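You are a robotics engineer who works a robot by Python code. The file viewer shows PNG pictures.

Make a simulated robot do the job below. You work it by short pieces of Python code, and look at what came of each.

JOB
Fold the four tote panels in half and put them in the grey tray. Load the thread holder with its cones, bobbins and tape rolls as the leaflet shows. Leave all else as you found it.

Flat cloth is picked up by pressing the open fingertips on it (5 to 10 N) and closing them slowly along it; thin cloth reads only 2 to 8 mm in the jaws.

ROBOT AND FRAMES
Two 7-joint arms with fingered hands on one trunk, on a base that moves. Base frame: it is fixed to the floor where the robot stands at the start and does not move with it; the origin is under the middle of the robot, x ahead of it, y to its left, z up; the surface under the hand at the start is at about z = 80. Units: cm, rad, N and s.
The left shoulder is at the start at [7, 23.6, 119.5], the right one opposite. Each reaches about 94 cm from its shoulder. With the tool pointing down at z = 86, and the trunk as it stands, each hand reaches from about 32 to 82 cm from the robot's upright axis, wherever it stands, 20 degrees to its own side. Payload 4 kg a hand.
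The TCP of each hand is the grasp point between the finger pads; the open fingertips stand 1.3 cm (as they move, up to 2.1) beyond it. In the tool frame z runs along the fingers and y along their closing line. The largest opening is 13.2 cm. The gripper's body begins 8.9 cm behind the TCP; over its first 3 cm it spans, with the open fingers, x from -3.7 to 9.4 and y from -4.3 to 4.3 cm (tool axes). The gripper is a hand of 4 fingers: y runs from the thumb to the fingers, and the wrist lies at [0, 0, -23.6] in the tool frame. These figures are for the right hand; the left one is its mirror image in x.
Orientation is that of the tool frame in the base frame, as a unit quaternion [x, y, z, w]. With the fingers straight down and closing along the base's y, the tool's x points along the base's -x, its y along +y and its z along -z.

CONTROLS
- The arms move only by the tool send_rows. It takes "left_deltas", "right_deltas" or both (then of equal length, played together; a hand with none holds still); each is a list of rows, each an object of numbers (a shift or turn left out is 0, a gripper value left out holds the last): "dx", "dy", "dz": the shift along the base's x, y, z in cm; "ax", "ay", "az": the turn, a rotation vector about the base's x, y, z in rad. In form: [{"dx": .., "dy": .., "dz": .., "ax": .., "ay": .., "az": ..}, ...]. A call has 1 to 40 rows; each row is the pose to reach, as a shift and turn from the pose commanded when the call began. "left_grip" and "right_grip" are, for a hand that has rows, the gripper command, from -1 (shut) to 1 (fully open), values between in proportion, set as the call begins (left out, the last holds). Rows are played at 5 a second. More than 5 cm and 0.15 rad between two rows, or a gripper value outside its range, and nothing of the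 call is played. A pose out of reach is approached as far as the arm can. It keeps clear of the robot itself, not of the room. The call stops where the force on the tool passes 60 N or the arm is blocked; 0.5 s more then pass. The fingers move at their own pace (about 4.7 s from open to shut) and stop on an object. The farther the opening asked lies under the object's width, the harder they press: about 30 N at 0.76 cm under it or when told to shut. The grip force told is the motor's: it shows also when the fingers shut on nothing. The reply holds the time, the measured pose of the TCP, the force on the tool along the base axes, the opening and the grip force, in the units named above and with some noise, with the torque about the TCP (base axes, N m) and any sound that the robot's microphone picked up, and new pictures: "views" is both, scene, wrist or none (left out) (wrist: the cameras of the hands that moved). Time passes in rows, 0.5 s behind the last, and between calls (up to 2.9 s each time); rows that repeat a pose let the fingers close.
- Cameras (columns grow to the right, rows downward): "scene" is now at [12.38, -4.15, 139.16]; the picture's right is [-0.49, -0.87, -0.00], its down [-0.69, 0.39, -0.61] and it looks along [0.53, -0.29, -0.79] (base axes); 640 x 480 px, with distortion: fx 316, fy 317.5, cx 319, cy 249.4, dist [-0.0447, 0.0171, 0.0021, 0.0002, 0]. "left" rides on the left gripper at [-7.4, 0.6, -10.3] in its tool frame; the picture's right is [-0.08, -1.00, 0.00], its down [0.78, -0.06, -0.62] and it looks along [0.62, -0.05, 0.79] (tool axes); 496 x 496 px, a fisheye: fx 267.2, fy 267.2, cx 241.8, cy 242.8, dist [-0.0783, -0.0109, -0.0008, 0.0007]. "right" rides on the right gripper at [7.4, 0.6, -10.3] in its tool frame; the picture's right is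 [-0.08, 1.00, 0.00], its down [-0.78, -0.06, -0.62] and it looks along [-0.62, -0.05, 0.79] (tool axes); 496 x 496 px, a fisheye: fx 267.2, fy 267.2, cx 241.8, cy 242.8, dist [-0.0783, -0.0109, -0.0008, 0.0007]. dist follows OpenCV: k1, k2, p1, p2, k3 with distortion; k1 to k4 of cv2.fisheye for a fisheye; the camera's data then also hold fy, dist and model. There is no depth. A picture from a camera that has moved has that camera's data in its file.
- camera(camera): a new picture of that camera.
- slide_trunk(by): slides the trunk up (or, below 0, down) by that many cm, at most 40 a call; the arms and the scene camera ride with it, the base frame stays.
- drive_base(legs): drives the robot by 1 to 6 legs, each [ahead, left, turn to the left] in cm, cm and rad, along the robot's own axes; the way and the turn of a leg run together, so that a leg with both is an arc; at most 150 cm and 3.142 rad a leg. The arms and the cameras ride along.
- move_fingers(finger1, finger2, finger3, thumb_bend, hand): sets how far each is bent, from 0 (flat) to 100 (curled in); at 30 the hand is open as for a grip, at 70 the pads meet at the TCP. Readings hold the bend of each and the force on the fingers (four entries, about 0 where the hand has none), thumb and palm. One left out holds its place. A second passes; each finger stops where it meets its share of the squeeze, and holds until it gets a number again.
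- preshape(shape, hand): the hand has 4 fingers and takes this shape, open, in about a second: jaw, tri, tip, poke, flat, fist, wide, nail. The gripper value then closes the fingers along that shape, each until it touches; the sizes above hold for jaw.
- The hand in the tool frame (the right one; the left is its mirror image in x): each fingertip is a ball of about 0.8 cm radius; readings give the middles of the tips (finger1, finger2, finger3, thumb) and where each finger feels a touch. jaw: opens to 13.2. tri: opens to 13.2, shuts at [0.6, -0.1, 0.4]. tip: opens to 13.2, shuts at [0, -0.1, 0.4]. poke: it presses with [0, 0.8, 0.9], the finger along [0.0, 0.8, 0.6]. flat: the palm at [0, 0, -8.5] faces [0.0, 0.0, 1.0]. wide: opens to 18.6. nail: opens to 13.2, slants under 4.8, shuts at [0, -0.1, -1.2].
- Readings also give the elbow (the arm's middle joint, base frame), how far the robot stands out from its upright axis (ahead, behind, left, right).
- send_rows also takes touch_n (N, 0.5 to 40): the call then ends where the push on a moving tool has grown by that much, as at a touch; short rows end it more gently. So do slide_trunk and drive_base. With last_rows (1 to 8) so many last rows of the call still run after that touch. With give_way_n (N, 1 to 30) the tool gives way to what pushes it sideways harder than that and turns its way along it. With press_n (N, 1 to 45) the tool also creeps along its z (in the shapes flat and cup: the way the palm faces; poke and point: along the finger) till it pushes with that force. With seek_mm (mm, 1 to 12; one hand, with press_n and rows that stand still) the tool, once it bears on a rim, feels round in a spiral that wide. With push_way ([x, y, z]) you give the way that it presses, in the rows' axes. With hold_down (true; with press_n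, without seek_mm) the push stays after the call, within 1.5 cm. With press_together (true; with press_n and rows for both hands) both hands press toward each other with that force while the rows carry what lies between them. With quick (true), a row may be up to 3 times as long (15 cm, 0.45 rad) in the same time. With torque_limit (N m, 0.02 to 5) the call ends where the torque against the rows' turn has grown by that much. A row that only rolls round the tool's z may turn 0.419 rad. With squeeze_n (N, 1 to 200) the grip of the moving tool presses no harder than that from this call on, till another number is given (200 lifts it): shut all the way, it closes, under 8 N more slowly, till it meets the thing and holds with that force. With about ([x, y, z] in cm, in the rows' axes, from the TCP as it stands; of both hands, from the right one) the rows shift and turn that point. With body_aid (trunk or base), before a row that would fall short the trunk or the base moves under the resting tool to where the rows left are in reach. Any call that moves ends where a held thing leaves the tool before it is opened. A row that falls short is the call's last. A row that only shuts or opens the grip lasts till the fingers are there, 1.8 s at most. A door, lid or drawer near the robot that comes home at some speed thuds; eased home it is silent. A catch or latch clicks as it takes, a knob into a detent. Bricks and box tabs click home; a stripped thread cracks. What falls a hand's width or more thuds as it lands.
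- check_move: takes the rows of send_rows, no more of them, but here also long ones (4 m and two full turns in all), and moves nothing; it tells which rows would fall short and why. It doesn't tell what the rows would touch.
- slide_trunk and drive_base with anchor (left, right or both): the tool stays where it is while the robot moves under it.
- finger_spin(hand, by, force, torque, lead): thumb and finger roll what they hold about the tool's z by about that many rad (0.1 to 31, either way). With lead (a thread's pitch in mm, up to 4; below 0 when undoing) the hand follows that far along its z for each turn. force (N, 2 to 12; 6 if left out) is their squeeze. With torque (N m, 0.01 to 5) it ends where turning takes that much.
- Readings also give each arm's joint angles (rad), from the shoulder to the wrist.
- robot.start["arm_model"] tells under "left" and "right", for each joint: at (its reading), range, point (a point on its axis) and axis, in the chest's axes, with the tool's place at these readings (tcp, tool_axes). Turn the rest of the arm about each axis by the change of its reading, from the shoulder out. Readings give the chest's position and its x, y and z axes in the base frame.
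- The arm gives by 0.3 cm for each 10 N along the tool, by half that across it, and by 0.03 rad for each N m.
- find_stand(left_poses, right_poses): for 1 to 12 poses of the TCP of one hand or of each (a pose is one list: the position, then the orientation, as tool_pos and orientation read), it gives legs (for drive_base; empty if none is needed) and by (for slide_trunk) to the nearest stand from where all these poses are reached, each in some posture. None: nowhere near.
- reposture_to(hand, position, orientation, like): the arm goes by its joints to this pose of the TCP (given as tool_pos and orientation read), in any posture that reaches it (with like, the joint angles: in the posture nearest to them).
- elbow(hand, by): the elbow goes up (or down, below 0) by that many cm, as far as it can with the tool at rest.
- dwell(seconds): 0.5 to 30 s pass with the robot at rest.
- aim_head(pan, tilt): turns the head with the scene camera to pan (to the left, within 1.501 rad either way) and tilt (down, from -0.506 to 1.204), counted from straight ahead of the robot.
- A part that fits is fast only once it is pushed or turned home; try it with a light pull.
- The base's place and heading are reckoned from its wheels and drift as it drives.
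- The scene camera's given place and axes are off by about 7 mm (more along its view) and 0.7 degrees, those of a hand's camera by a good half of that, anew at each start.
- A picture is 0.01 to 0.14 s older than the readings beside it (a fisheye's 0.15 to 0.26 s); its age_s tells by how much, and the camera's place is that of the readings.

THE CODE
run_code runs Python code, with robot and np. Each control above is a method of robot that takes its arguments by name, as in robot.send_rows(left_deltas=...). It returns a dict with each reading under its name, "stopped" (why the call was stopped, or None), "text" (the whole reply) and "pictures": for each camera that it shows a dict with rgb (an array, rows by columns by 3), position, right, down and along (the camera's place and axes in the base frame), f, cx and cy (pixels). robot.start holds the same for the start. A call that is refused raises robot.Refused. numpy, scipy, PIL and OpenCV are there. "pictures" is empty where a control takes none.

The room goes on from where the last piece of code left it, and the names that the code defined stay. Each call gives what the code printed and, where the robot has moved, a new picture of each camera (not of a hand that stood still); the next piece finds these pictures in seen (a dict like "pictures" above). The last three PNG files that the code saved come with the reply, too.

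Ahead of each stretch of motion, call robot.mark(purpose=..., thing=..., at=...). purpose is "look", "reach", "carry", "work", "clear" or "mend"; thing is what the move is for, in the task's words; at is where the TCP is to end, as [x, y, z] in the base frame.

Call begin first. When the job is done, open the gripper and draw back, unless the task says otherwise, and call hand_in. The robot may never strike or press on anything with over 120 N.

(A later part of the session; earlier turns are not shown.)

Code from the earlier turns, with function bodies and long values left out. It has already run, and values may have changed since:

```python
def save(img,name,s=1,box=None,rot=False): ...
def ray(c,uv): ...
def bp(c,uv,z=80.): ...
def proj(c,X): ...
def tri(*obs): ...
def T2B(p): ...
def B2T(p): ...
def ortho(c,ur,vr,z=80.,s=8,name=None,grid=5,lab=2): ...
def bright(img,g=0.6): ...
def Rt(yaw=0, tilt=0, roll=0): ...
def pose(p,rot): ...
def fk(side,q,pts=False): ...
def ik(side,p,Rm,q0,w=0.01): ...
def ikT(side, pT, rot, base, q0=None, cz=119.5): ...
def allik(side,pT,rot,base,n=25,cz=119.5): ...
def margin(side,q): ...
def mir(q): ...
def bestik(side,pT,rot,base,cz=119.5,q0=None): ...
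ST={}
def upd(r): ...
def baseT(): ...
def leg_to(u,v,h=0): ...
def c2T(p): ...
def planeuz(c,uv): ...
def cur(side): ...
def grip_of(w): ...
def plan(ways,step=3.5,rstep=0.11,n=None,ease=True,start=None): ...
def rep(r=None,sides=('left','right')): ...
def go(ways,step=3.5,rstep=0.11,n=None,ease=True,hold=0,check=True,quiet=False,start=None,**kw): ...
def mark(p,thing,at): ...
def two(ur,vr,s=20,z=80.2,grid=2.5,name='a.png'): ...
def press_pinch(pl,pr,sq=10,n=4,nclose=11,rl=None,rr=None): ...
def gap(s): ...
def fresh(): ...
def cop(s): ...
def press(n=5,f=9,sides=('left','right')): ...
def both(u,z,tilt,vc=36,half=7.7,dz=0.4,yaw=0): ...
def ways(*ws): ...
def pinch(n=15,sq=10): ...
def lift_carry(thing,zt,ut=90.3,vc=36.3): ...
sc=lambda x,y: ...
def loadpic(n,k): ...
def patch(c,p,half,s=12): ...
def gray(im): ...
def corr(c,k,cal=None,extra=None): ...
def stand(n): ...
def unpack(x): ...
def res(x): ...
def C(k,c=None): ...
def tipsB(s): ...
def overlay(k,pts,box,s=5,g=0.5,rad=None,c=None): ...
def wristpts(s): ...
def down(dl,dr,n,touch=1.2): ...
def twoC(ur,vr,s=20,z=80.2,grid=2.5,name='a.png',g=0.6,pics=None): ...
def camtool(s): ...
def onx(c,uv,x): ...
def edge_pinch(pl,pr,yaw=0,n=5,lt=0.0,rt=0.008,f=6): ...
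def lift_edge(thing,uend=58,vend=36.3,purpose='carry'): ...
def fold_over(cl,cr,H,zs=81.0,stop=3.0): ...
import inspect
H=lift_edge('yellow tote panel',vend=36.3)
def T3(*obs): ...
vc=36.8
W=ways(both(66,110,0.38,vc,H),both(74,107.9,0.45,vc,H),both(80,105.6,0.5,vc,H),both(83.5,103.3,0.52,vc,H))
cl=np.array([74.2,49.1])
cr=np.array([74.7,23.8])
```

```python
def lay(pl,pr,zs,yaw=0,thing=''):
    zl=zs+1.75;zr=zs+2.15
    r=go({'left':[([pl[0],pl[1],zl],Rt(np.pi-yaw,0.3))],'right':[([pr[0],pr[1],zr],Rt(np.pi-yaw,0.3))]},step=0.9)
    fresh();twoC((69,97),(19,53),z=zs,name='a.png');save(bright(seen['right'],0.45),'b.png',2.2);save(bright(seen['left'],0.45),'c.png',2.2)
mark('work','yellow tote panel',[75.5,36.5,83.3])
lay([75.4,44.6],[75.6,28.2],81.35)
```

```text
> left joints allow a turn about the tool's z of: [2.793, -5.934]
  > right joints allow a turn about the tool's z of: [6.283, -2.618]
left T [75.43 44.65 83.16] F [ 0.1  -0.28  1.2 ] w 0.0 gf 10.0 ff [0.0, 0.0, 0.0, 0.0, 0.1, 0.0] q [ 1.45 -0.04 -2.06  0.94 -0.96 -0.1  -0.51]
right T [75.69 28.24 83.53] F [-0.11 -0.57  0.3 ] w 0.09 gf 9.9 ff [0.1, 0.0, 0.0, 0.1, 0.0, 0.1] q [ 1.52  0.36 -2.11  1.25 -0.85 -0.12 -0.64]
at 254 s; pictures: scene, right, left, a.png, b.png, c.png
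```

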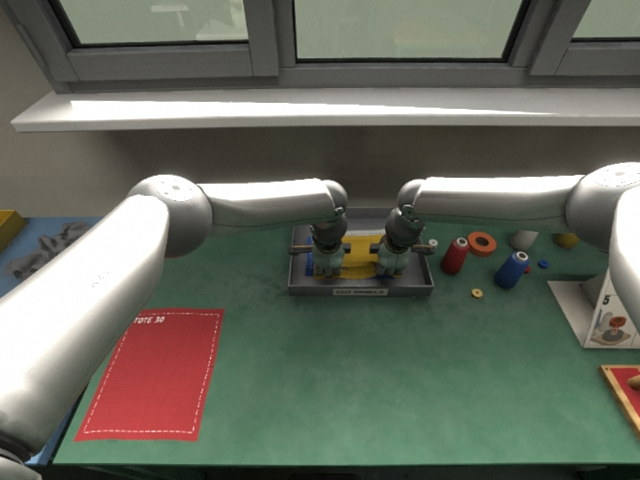

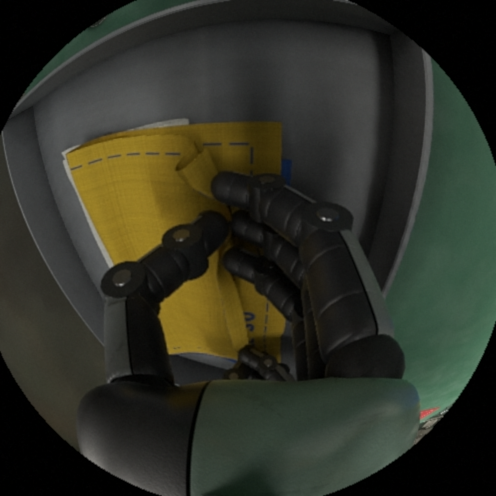

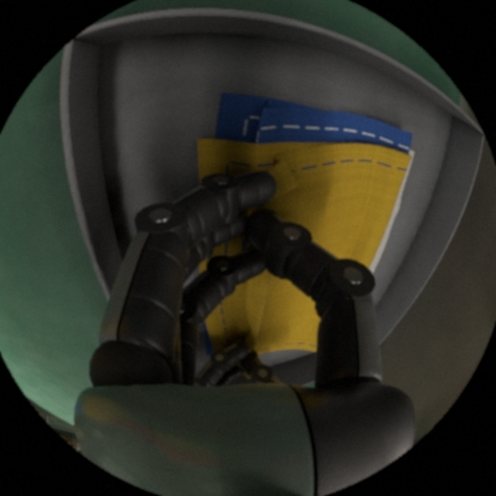

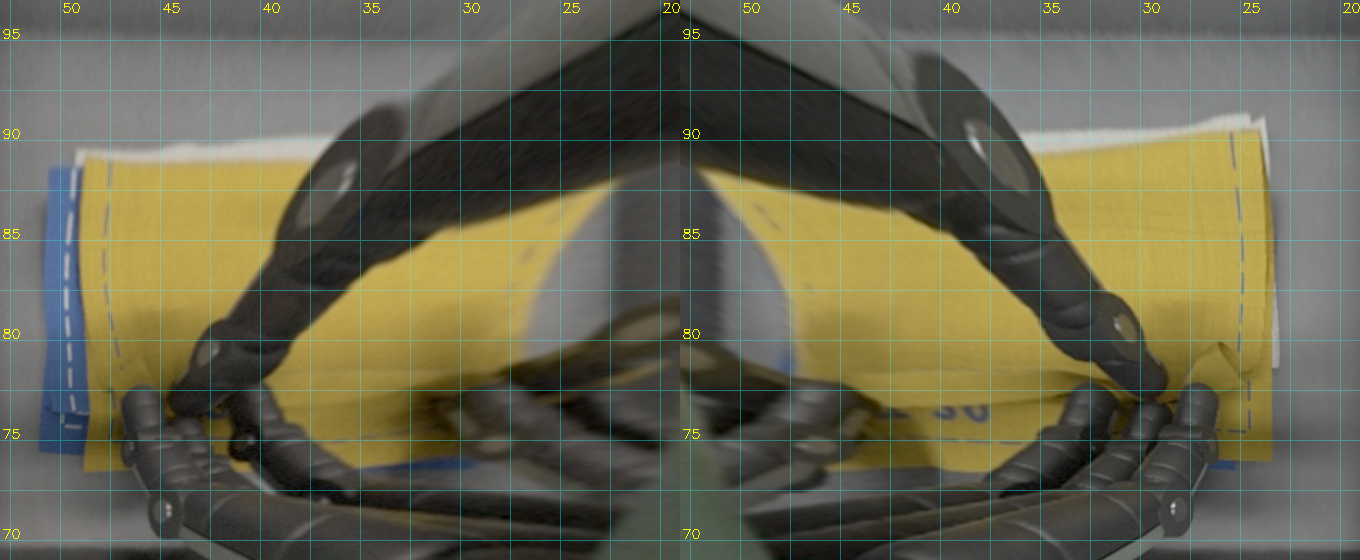

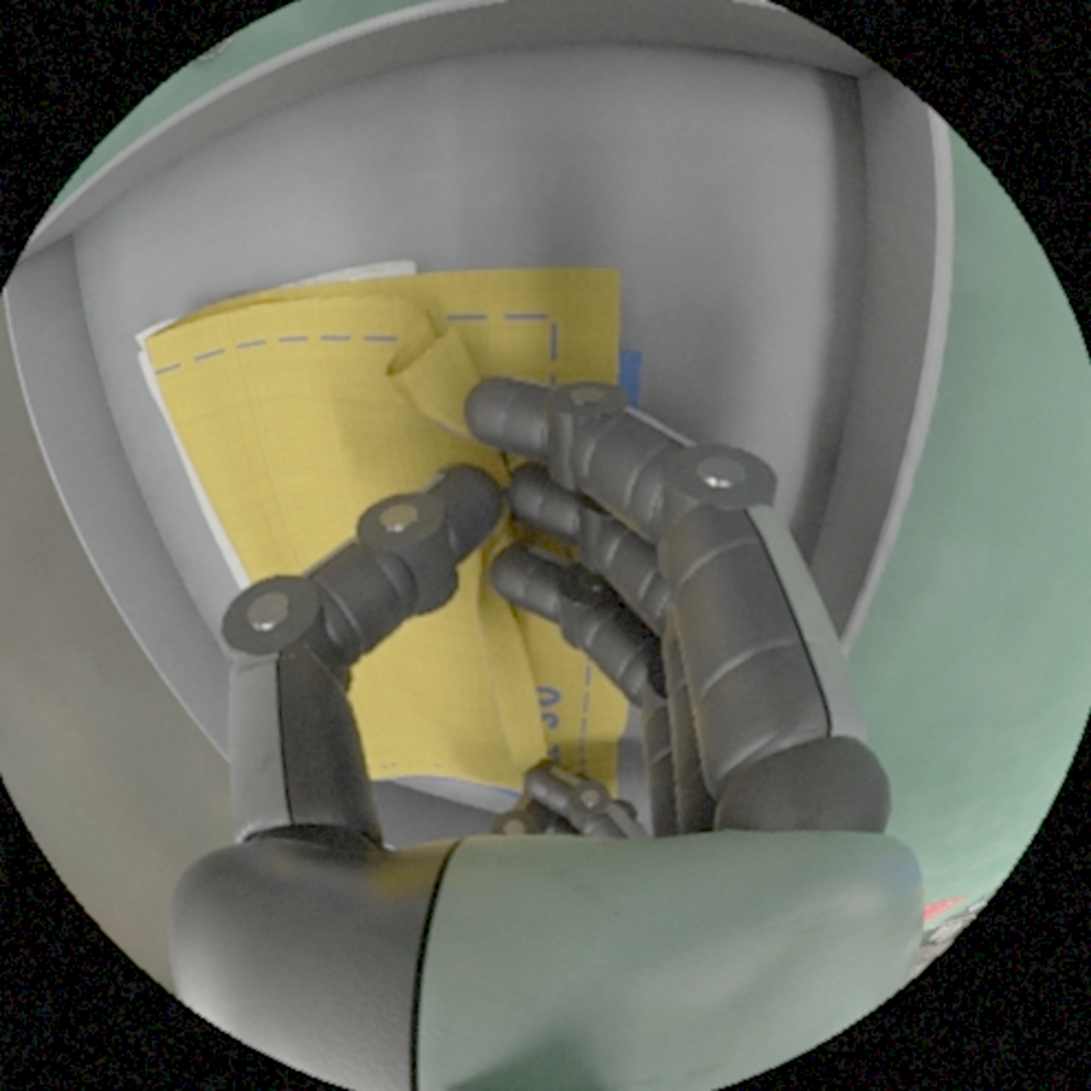

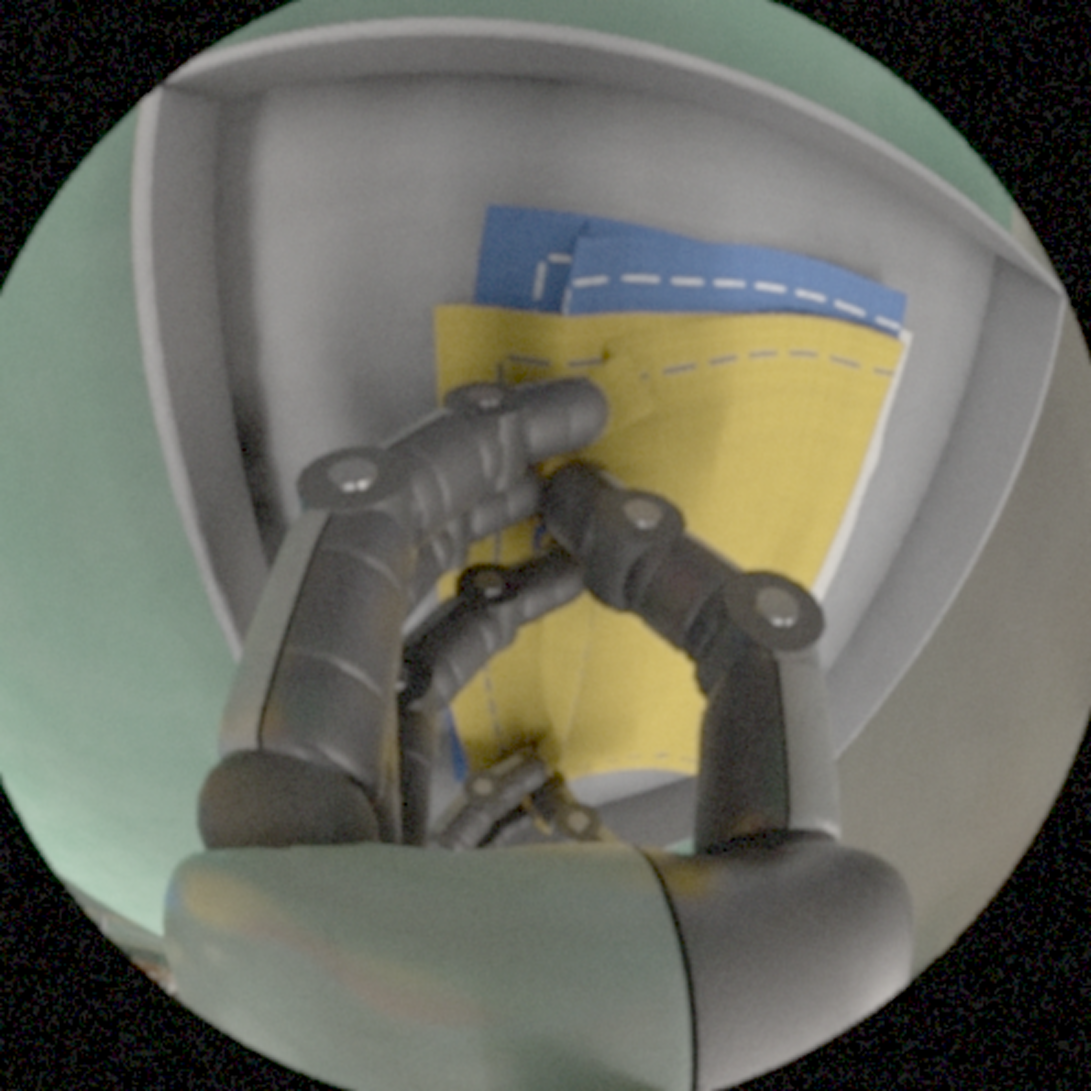

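```python
def letgo(thing,du=-0.4,yaw=0):
    pl,pr=cur('left')[0],cur('right')[0]
    mark('clear',thing,(pl+pr)/2+[-1,0,8])
    r=go({'left':[(pl+[du,0,1.6],Rt(np.pi-yaw,0.2))],'right':[(pr+[du,0,1.6],Rt(np.pi-yaw,0.2))]},n=7,left_grip=grip_of(3.6),right_grip=grip_of(3.6),quiet=True)
    r=go({'left':[(pl+[du-1,0,8],Rt(np.pi,0.2))],'right':[(pr+[du-1,0,8],Rt(np.pi,0.2))]},step=2)
    fresh();twoC((69,97),(19,53),z=81.6,name='a.png');save(bright(seen['right'],0.45),'b.png',2.2);save(bright(seen['left'],0.45),'c.png',2.2)
letgo('yellow tote panel')
```

```text
> left joints allow a turn about the tool's z of: [2.967, -3.84]
  > right joints allow a turn about the tool's z of: [3.84, -2.618]
left T [74.06 44.62 91.23] F [ 0.29 -0.21  0.6 ] w 3.65 gf 0.0 ff [0.0, 0.0, 0.1, 0.0, 0.0, 0.1] q [ 1.57 -0.01 -1.97  1.02 -1.13  0.02 -0.5 ]
right T [74.35 28.21 91.51] F [-0.18 -0.39  0.  ] w 3.6 gf 0.0 ff [0.1, 0.0, 0.0, 0.1, 0.0, 0.1] q [ 1.65  0.38 -2.06  1.31 -1.03  0.02 -0.61]
at 257 s; pictures: scene, right, left, a.png, b.png, c.png
```

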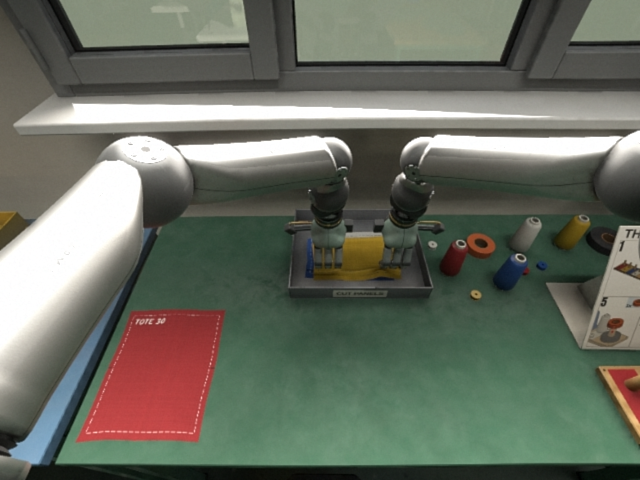

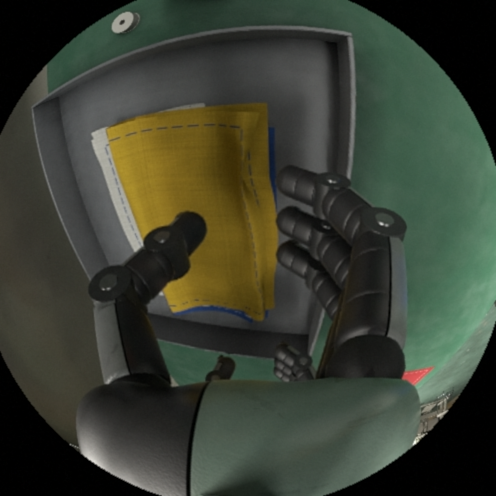

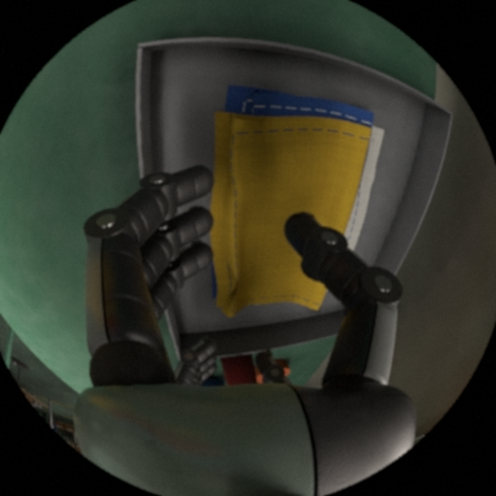

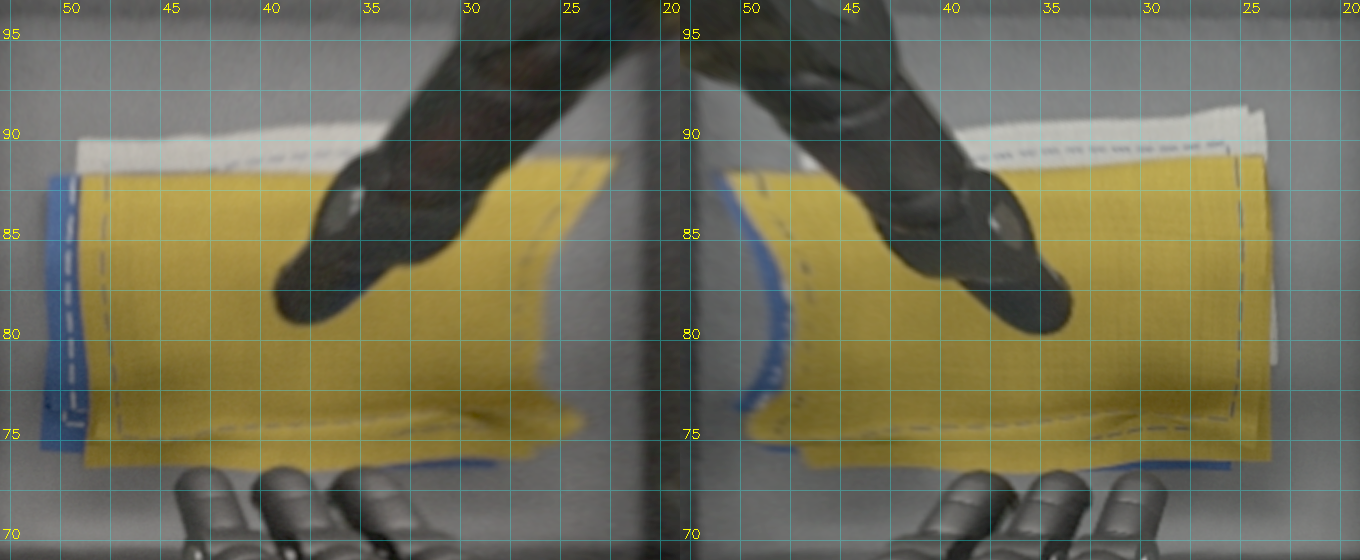

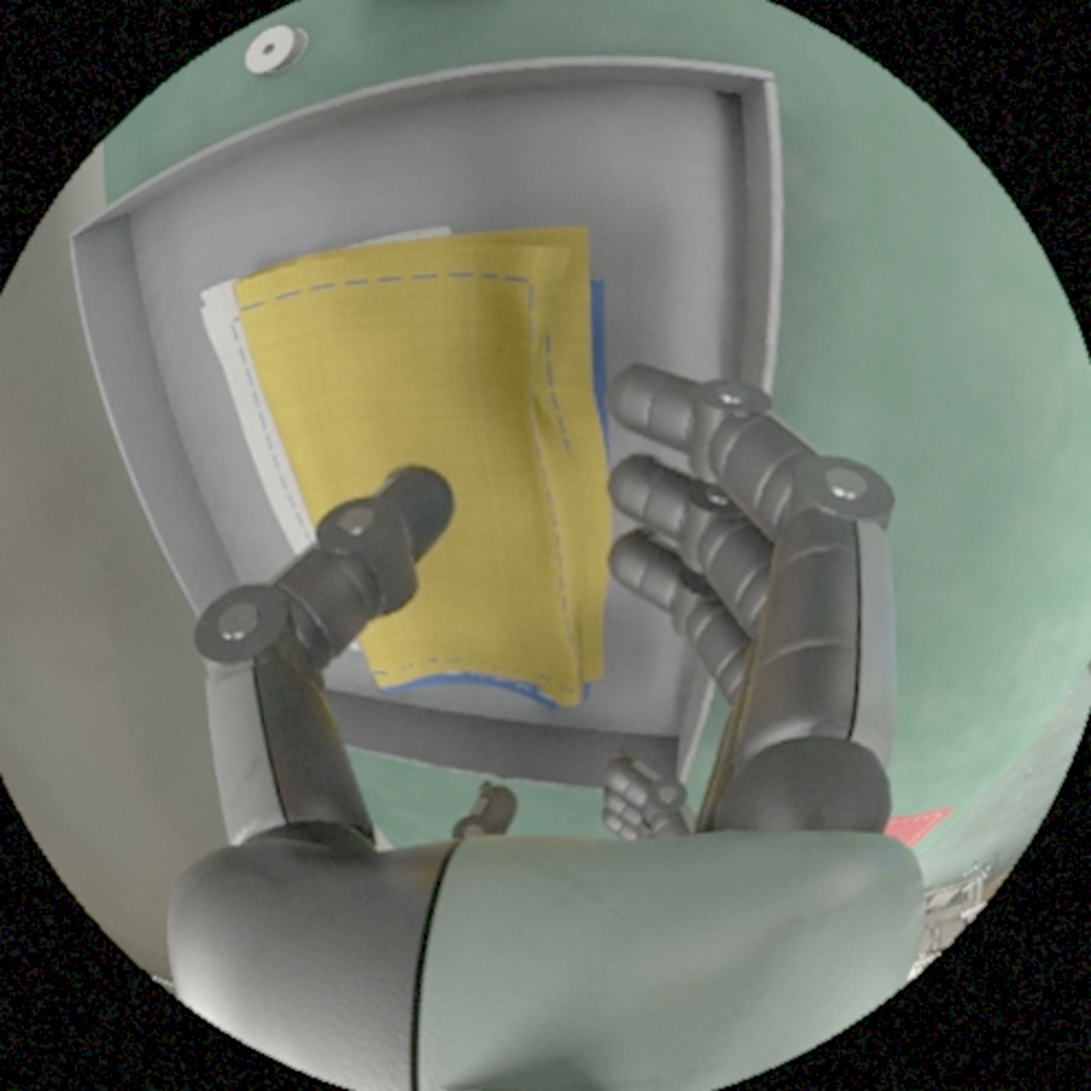

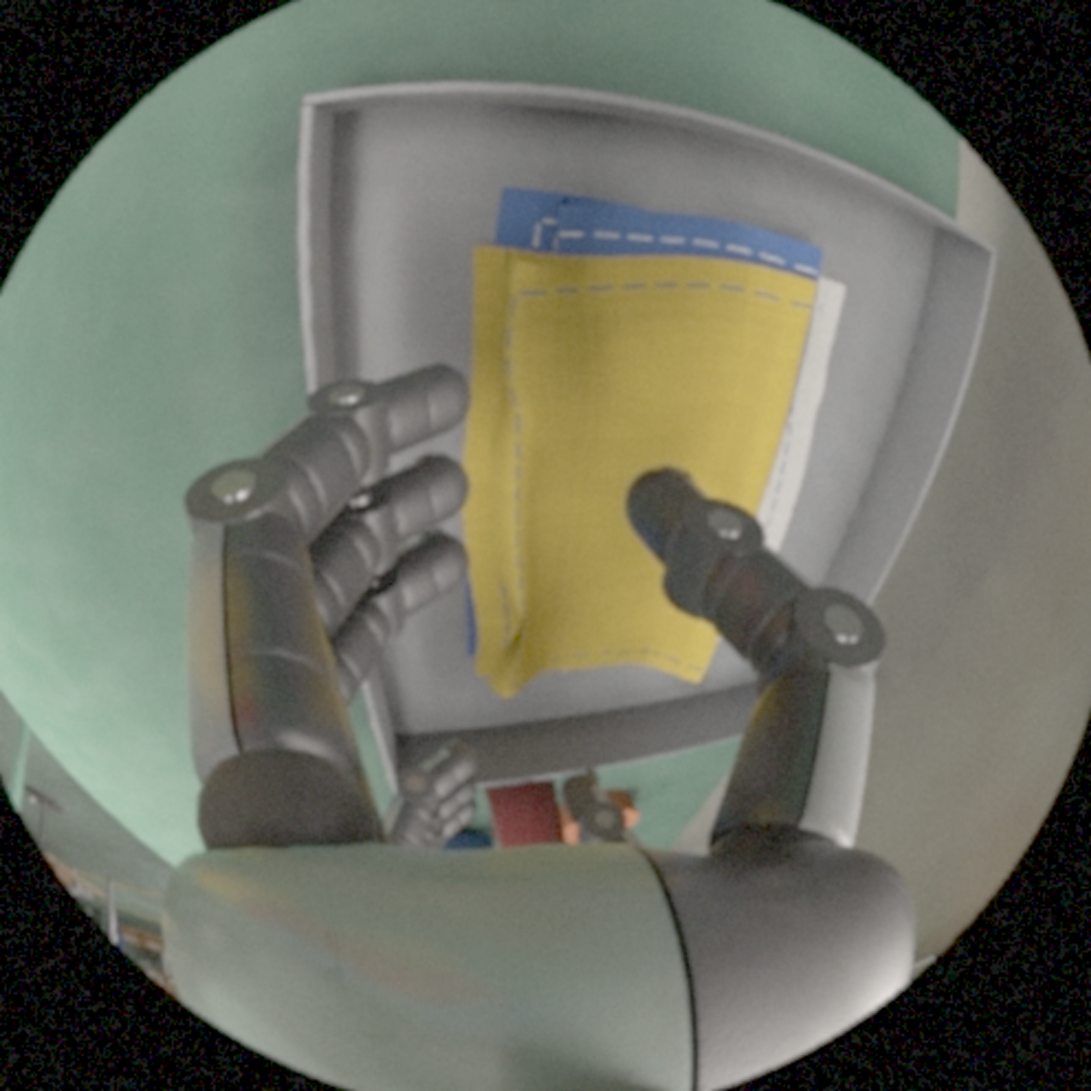

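```python
c=C('scene')
ortho(c,(28,70),(62,102),z=80.15,s=22,name='a.png',grid=2.5)
print({k:ST[k] for k in ST if 'stand' in k or 'out' in k or 'extent' in k})
print([k for k in ST])
for b in [(8,64,0),(8,64,0.2),(8,62,0.3),(4,68,0),(4,68,0.15),(2,72,0)]:
    o=[]
    for W_ in [both(35.6,81.3,0,83,8.3),both(43,94,0.1,83,8.3),both(51,105,0.2,80,8.3),both(58,111.3,0.3,72,8.3)]:
        for s in('left','right'):
            q,e,m=bestik(s,W_[s][0],W_[s][1],b,131.5);o.append((round(float(e),1),round(float(np.min(m)),2)))
    print(b,o)
```

```text
{'stands out': [72.0, 29.0, 30.0, 42.0], "left joints allow a turn about the tool's z of": [2.967, -3.84], "right joints allow a turn about the tool's z of": [3.84, -2.618]}
['stopped', 'time_s', 'left_tool_pos', 'left_orientation', 'left_force', 'left_torque', 'left_width', 'left_grasp_force', 'left_shape', 'left_bend', 'left_finger forces', 'left_fingertips', 'left_joint angles', 'left_elbow', 'right_tool_pos', 'right_orientation', 'right_force', 'right_torque', 'right_width', 'right_grasp_force', 'right_shape', 'right_bend', 'right_finger forces', 'right_fingertips', 'right_joint angles', 'right_elbow', 'trunk travel left (down, up)', 'robot x, y, heading', 'stands out', 'chest position', 'chest axes', 'head pan, tilt', 'arm_model', "left joints allow a turn about the tool's z of", "right joints allow a turn about the tool's z of", 'left_mean force', 'right_mean force', 'stopped in row 4 (right hand)', 'right_touch', 'stopped in row 1 (left hand)', 'stopped in row 3 (right hand)', 'stopped in row 6 (right hand)', 'stopped in row 4 (left hand)', 'stopped in row 5 (left hand)', 'left_touch']
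(8, 64, 0) [(0.0, 0.21), (0.0, 0.18), (0.0, 0.06), (0.0, 0.2), (0.0, 0.13), (0.0, 0.32), (0.0, 0.32), (0.0, 0.47)]
(8, 64, 0.2) [(0.0, 0.32), (0.0, 0.31), (0.0, 0.21), (0.0, 0.35), (0.0, 0.3), (0.0, 0.42), (0.0, 0.46), (0.0, 0.36)]
(8, 62, 0.3) [(0.0, 0.39), (0.0, 0.34), (0.0, 0.29), (0.0, 0.39), (0.0, 0.39), (0.0, 0.39), (0.0, 0.48), (0.0, 0.32)]
(4, 68, 0) [(0.0, 0.3), (0.0, 0.29), (0.0, 0.18), (0.0, 0.31), (0.0, 0.28), (0.0, 0.42), (0.0, 0.4), (0.0, 0.44)]
(4, 68, 0.15) [(0.0, 0.39), (0.0, 0.4), (0.0, 0.3), (0.0, 0.44), (0.0, 0.41), (0.0, 0.45), (0.0, 0.46), (0.0, 0.39)]
(2, 72, 0) [(0.0, 0.36), (0.0, 0.4), (0.0, 0.25), (0.0, 0.42), (0.0, 0.37), (0.0, 0.46), (0.0, 0.42), (0.0, 0.42)]
at 257 s; pictures: a.png
```

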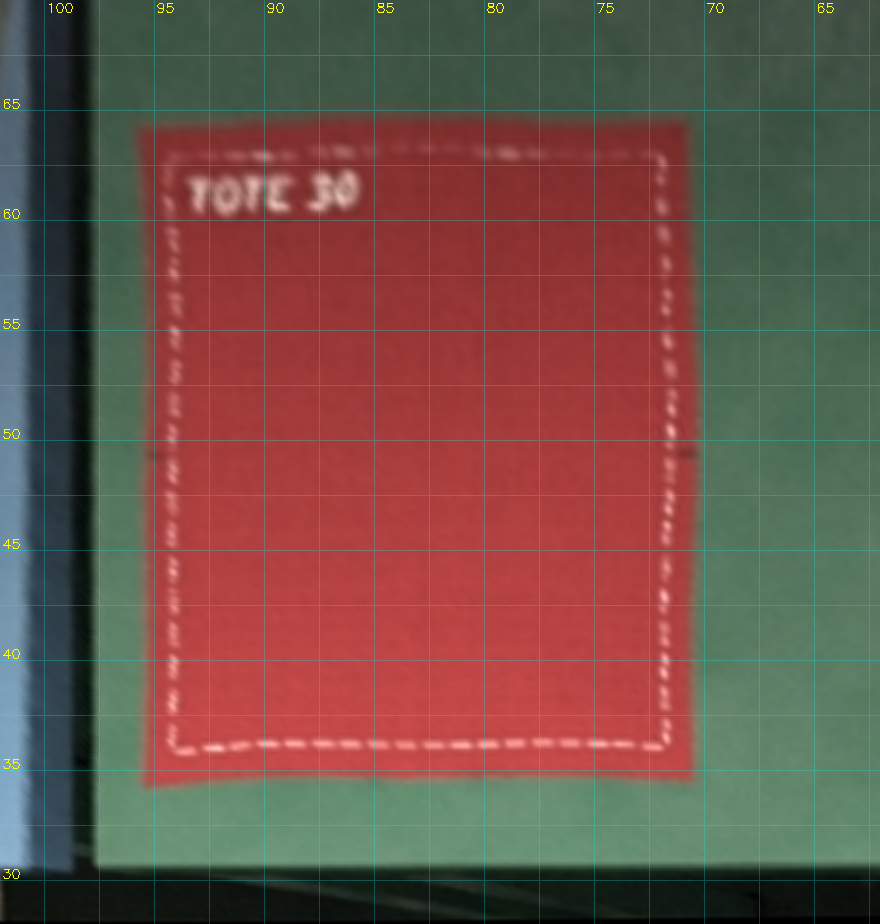

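```python
mark('reach','red tote panel',[36.3,83,86])
r=upd(robot.drive_base(legs=[leg_to(2,66,0.1)]));print(r['stopped'],baseT())
print(cur('left')[0],cur('right')[0])
fresh();ortho(C('scene'),(28,70),(62,102),z=80.15,s=22,name='a.png',grid=2.5)
```

```text
None [ 2.16 66.33  0.1 ]
[67.82 72.84 91.17] [69.69 56.53 91.53]
at 259 s; pictures: scene, right, left, a.png
```

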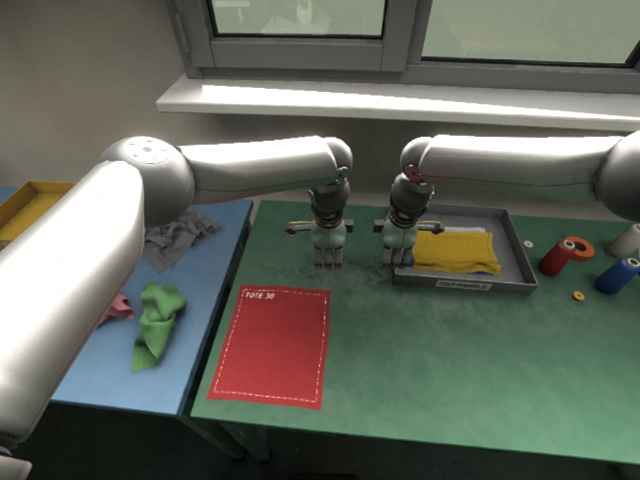

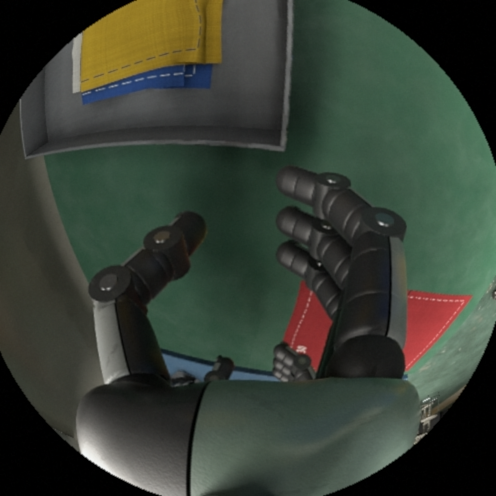

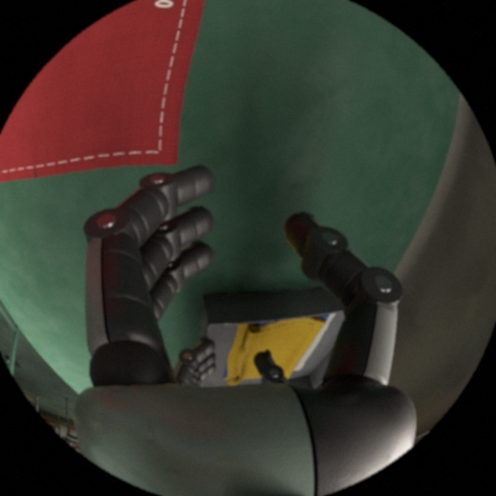

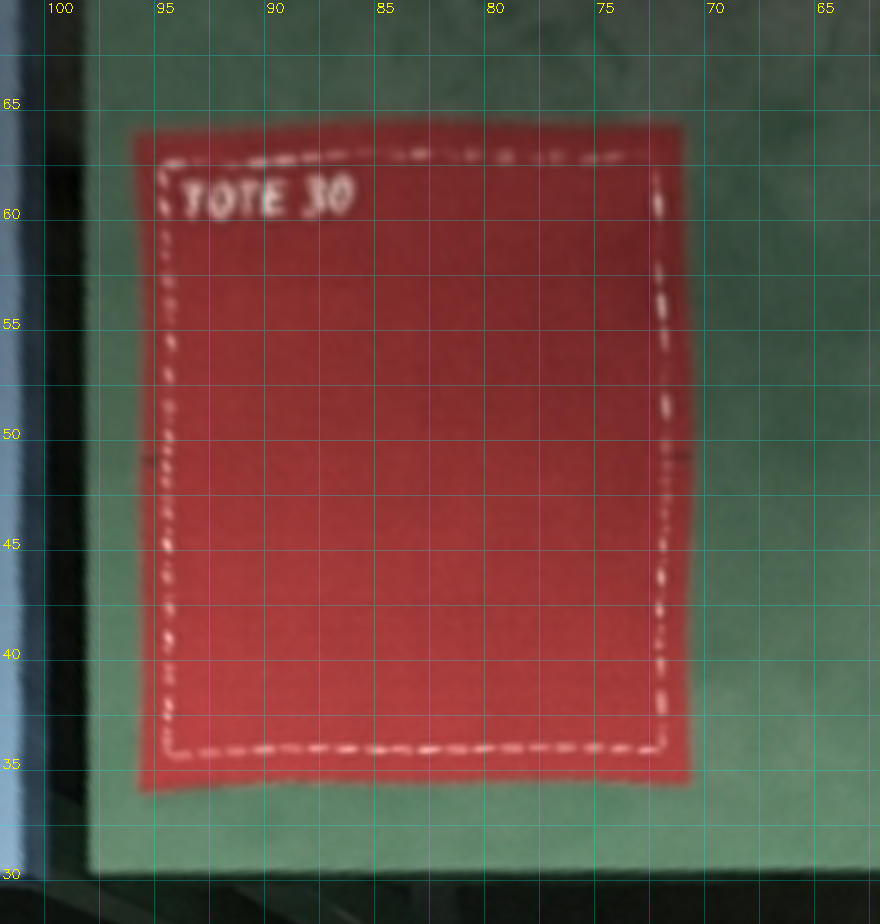

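```python
mark('reach','red tote panel',[36,83.2,85.5])
W=ways(both(50,91,0.1,76,8.3,yaw=-0.03),both(36,85.5,0,83.2,8.3))
r=go(W,step=3.2)
fresh();twoC((28,44),(66,100),z=80.15,name='a.png')
```

```text
> left joints allow a turn about the tool's z of: [2.618, -3.316]
  > right joints allow a turn about the tool's z of: [2.618, -3.665]
left T [36.06 91.36 85.56] F [0.08 0.35 0.5 ] w 3.65 gf 0.1 ff [0.0, 0.0, 0.0, 0.0, 0.0, 0.1] q [ 1.52  0.81 -2.09  2.19 -1.11 -0.35 -0.36]
right T [36.01 74.77 85.89] F [-0.12 -0.26 -0.1 ] w 3.6 gf 0.1 ff [0.0, 0.1, 0.0, 0.1, 0.1, 0.1] q [ 1.45  0.   -1.94  1.85 -1.24 -0.22  0.36]
at 264 s; pictures: scene, right, left, a.png
```

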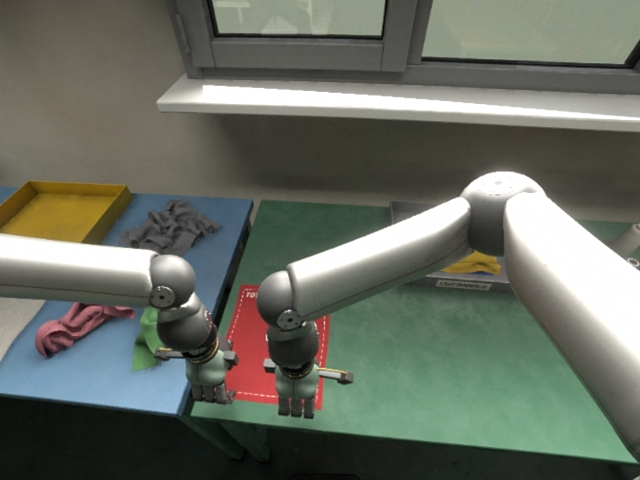

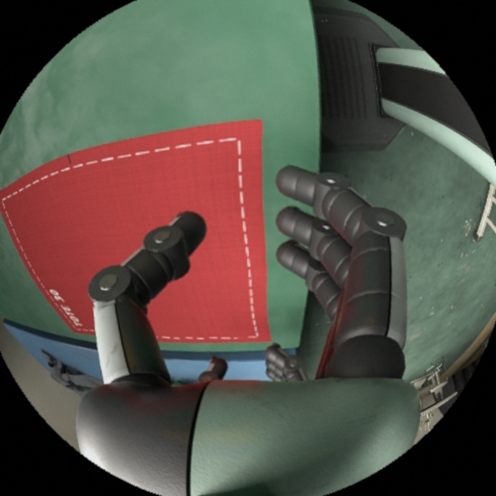

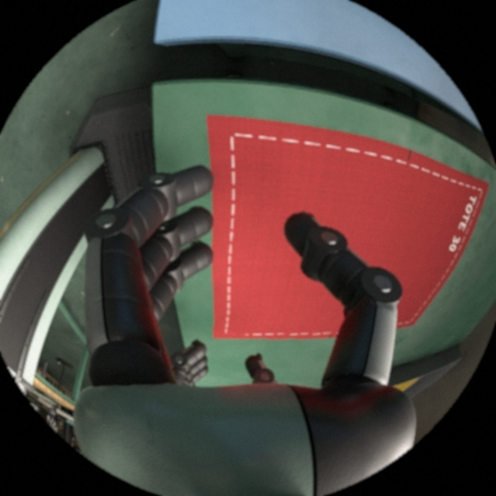

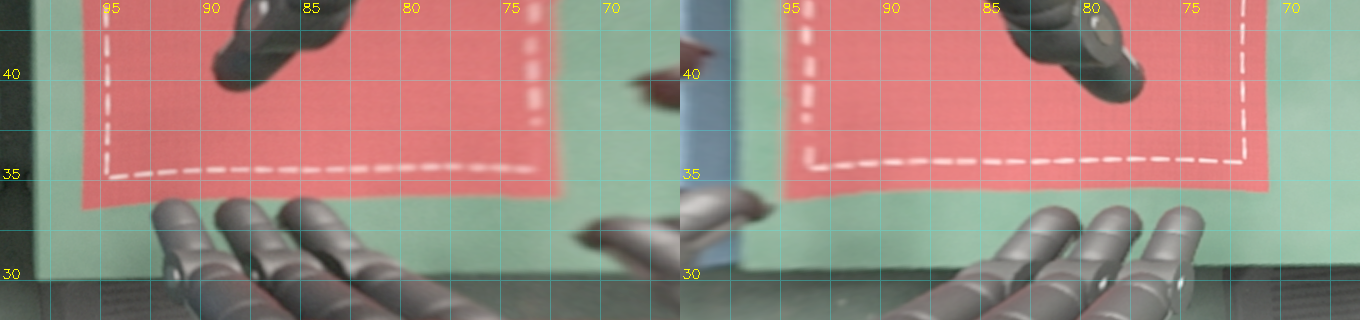

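```python
mark('reach','red tote panel',[35.2,83.2,81.4])
edge_pinch([34.9,91.65],[35.55,74.85],-0.015,n=4,lt=-0.005)
```

```text
left [34.85 91.69 81.21] [0.56 1.38 5.2 ] cop [ 1.29 -1.46]
right [35.5  74.82 81.56] [ 0.15 -1.86  7.  ] cop [0.83 1.73]
  > left joints allow a turn about the tool's z of: [2.618, -3.491]
  > right joints allow a turn about the tool's z of: [2.793, -3.491]
left T [34.92 91.67 81.12] F [ 2.66 -1.15  5.7 ] w 0.49 gf 9.9 ff [0.0, 0.0, 0.1, 0.0, 0.0, 0.1] q [ 1.42  0.79 -2.12  2.12 -1.04 -0.42 -0.42]
right T [35.72 74.86 81.68] F [ 3.26 -0.18  5.8 ] w 0.0 gf 10.3 ff [0.0, 0.1, 0.0, 0.1, 4.8, 0.0] q [ 1.38 -0.02 -2.01  1.76 -1.19 -0.28  0.29]
[[-2.32, -0.49, 0.32], [-0.04, -0.22, 0.32], [2.33, -0.32, 0.32], [0.03, -1.81, 0.21]] [[2.38, -0.43, 0.38], [0.0, 0.26, 0.6], [-2.25, -0.36, 0.36], [0.06, -1.42, 0.46]] 1.6 1.69
at 271 s; pictures: scene, right, left, a.png, b.png
```

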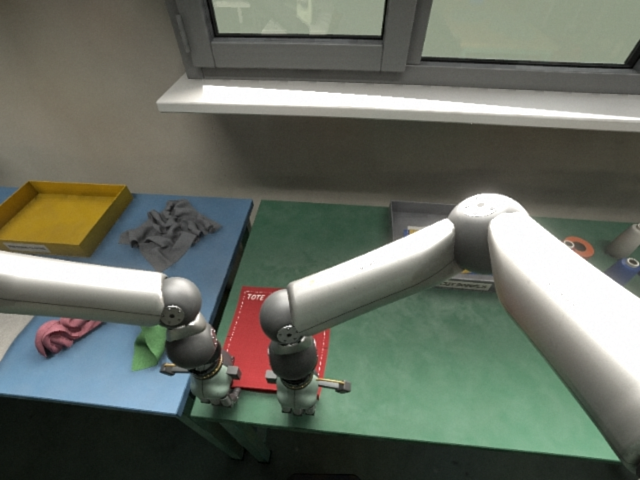

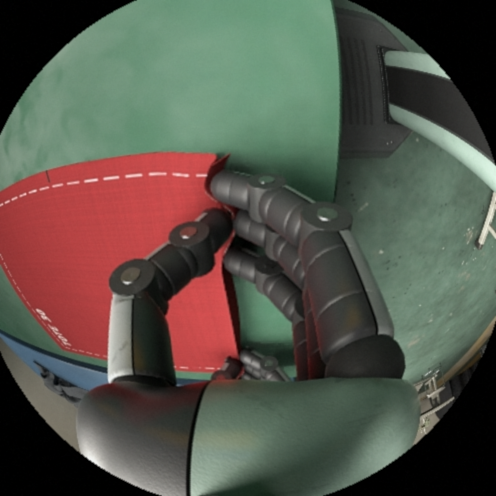

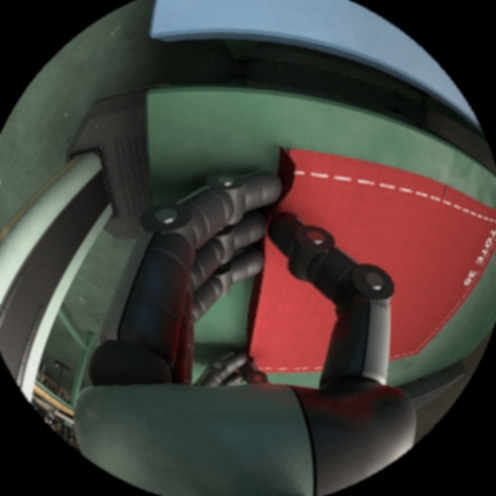

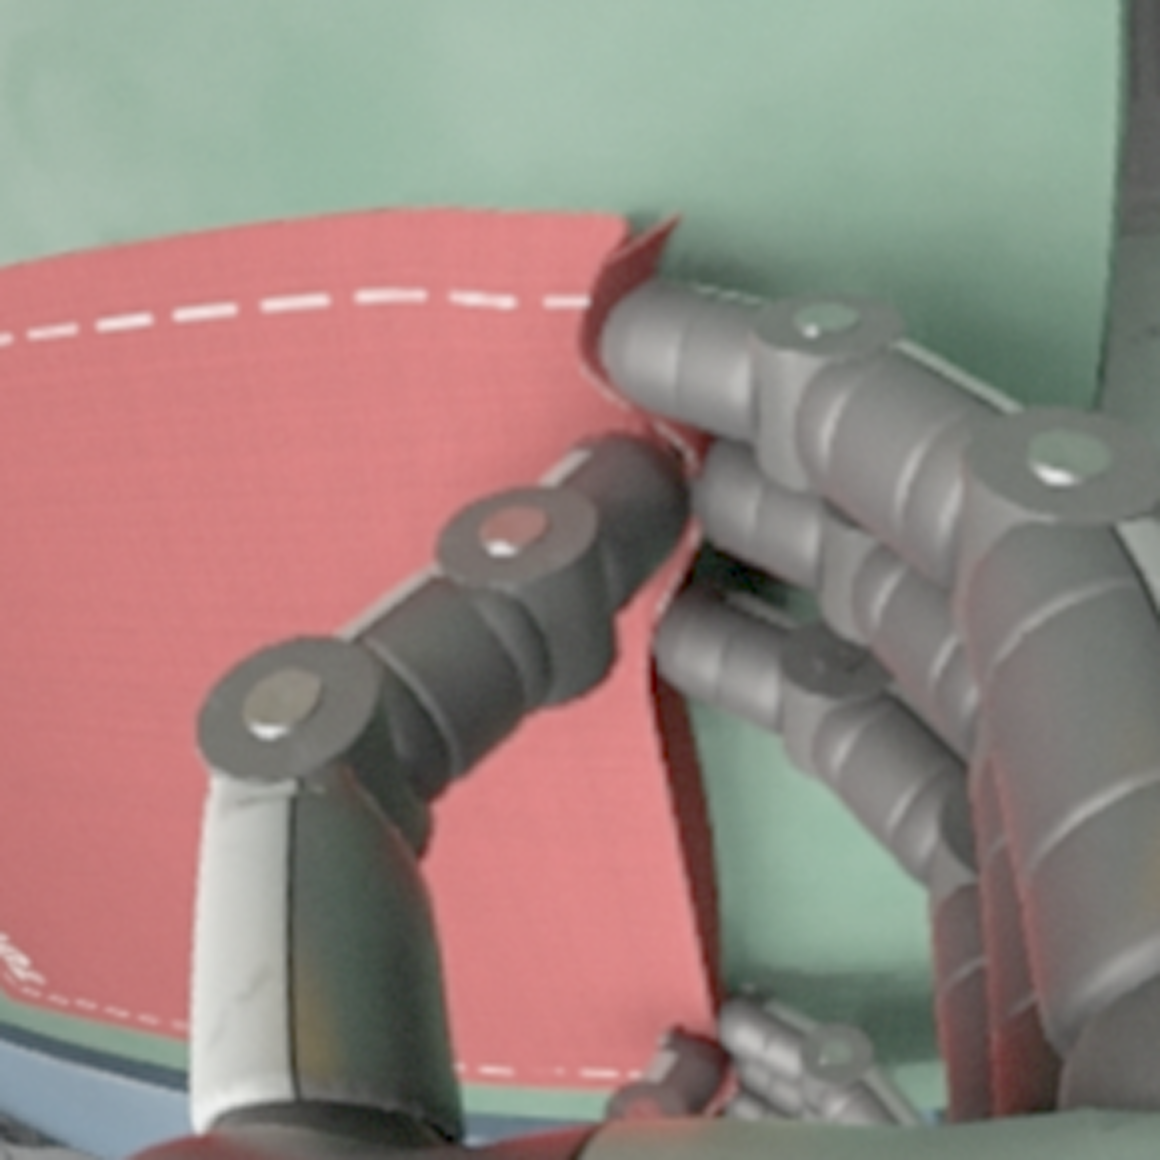

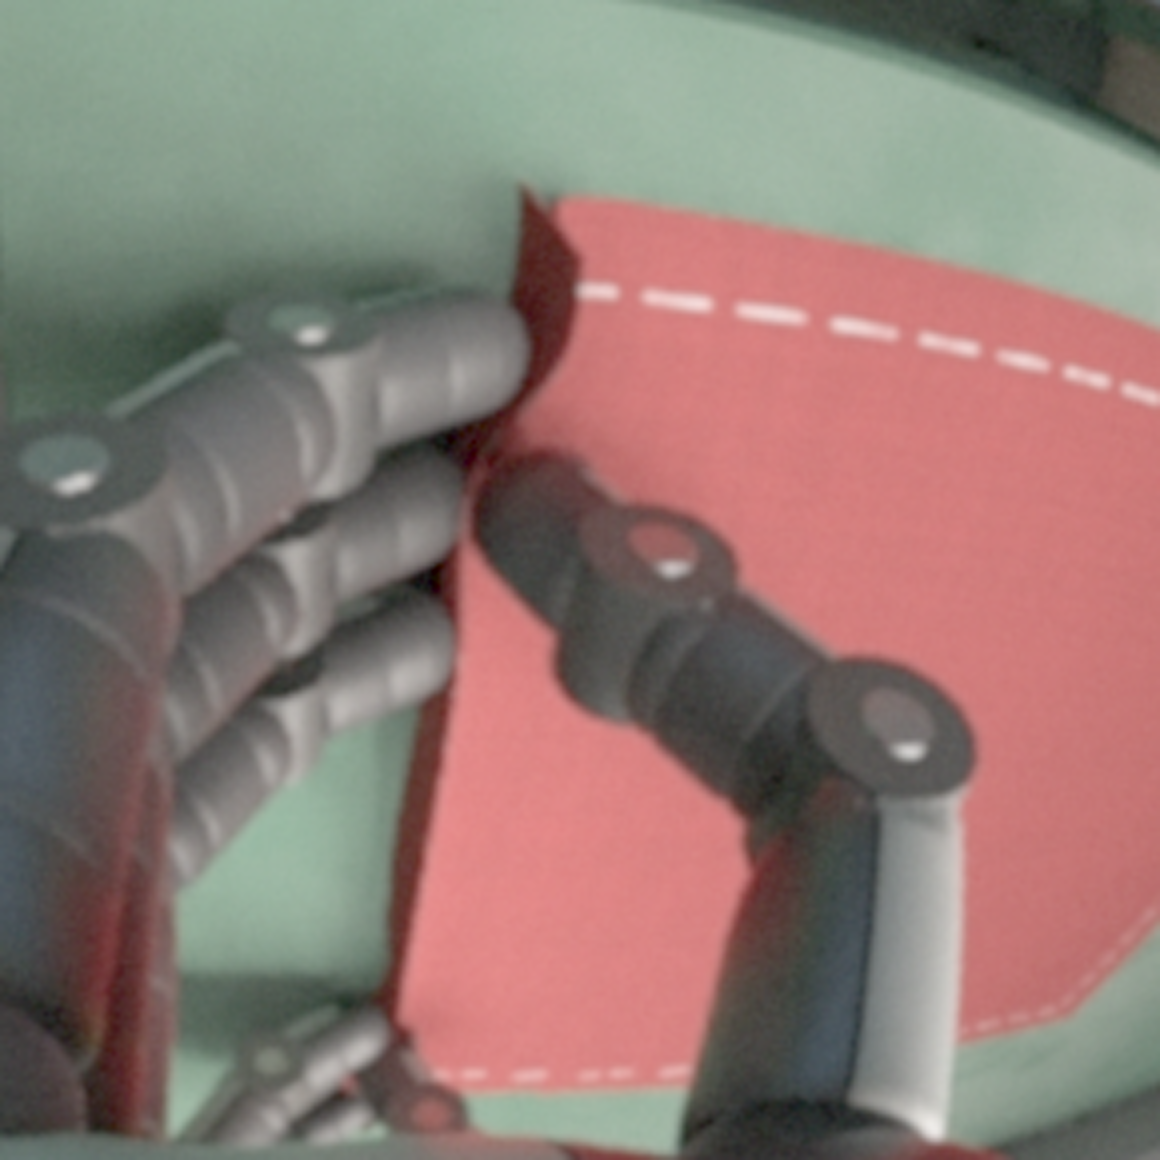

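```python
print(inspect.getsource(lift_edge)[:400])
pl,pr=cur('left')[0],cur('right')[0];m=(pl+pr)/2;H=np.linalg.norm((pl-pr)[:2])/2-0.35;yaw=np.arctan2(pl[0]-pr[0],pl[1]-pr[1]);print(H,yaw)
mark('carry','red tote panel',[52,70,111.5])
W=ways(both(m[0]+0.6,84.5,0.03,m[1],H,yaw=yaw),both(m[0]+6.5,94,0.1,m[1],H,yaw=-0.05),both(m[0]+13,105,0.2,m[1]-2,H,yaw=-0.07),both(52,111.6,0.3,70,H,yaw=-0.1))
r=go(W,step=2.0);print(gap('left'),gap('right'))
```

```text
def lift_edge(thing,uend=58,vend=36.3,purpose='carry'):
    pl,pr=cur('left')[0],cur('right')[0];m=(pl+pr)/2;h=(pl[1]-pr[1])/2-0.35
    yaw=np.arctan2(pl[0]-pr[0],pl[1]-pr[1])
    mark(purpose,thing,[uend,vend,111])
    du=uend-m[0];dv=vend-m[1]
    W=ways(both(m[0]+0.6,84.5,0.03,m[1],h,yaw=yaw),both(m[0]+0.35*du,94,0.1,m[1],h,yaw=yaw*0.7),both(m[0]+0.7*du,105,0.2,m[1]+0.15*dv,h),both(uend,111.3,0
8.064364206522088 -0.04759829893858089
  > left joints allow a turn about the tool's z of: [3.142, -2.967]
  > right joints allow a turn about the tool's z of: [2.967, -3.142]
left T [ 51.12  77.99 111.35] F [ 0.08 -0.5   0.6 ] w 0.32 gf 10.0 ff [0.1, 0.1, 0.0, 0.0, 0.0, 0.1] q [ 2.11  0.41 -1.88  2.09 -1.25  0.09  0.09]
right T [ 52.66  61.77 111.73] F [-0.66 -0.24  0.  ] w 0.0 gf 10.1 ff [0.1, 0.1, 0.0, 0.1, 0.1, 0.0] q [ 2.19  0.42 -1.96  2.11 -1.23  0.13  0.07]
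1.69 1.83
at 278 s; pictures: scene, right, left
```

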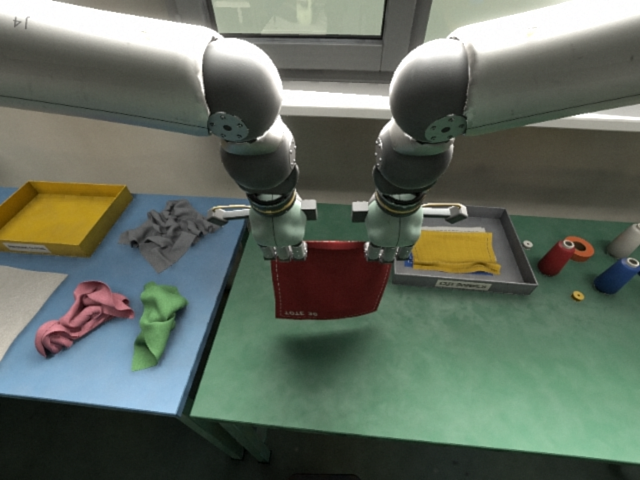

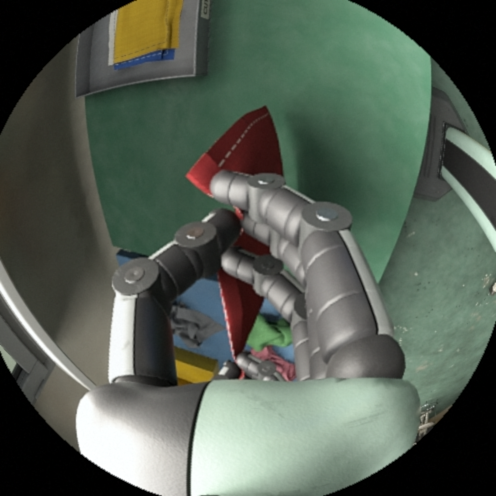

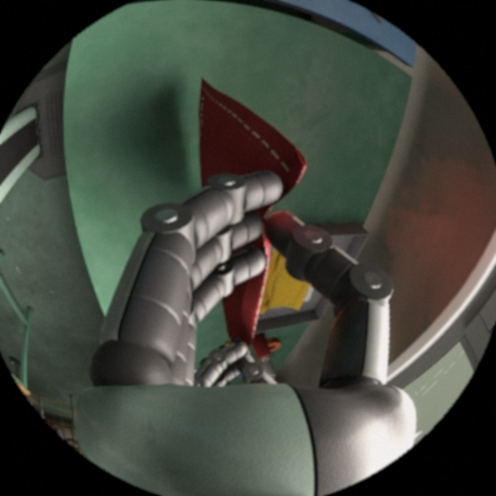

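```python
mark('carry','red tote panel',[58,36.5,111.5])
r=upd(robot.drive_base(legs=[leg_to(8,38,0)]));print(r['stopped'],baseT())
print(cur('left')[0],cur('right')[0],gap('left'),gap('right'))
fresh();save(seen['scene'],'a.png',3,(200,160,520,400))
```

```text
None [ 8.08 38.02  0.01]
[ 57.79  44.78 111.33] [ 57.84  28.45 111.69] 1.69 1.83
at 281 s; pictures: scene, right, left, a.png
```

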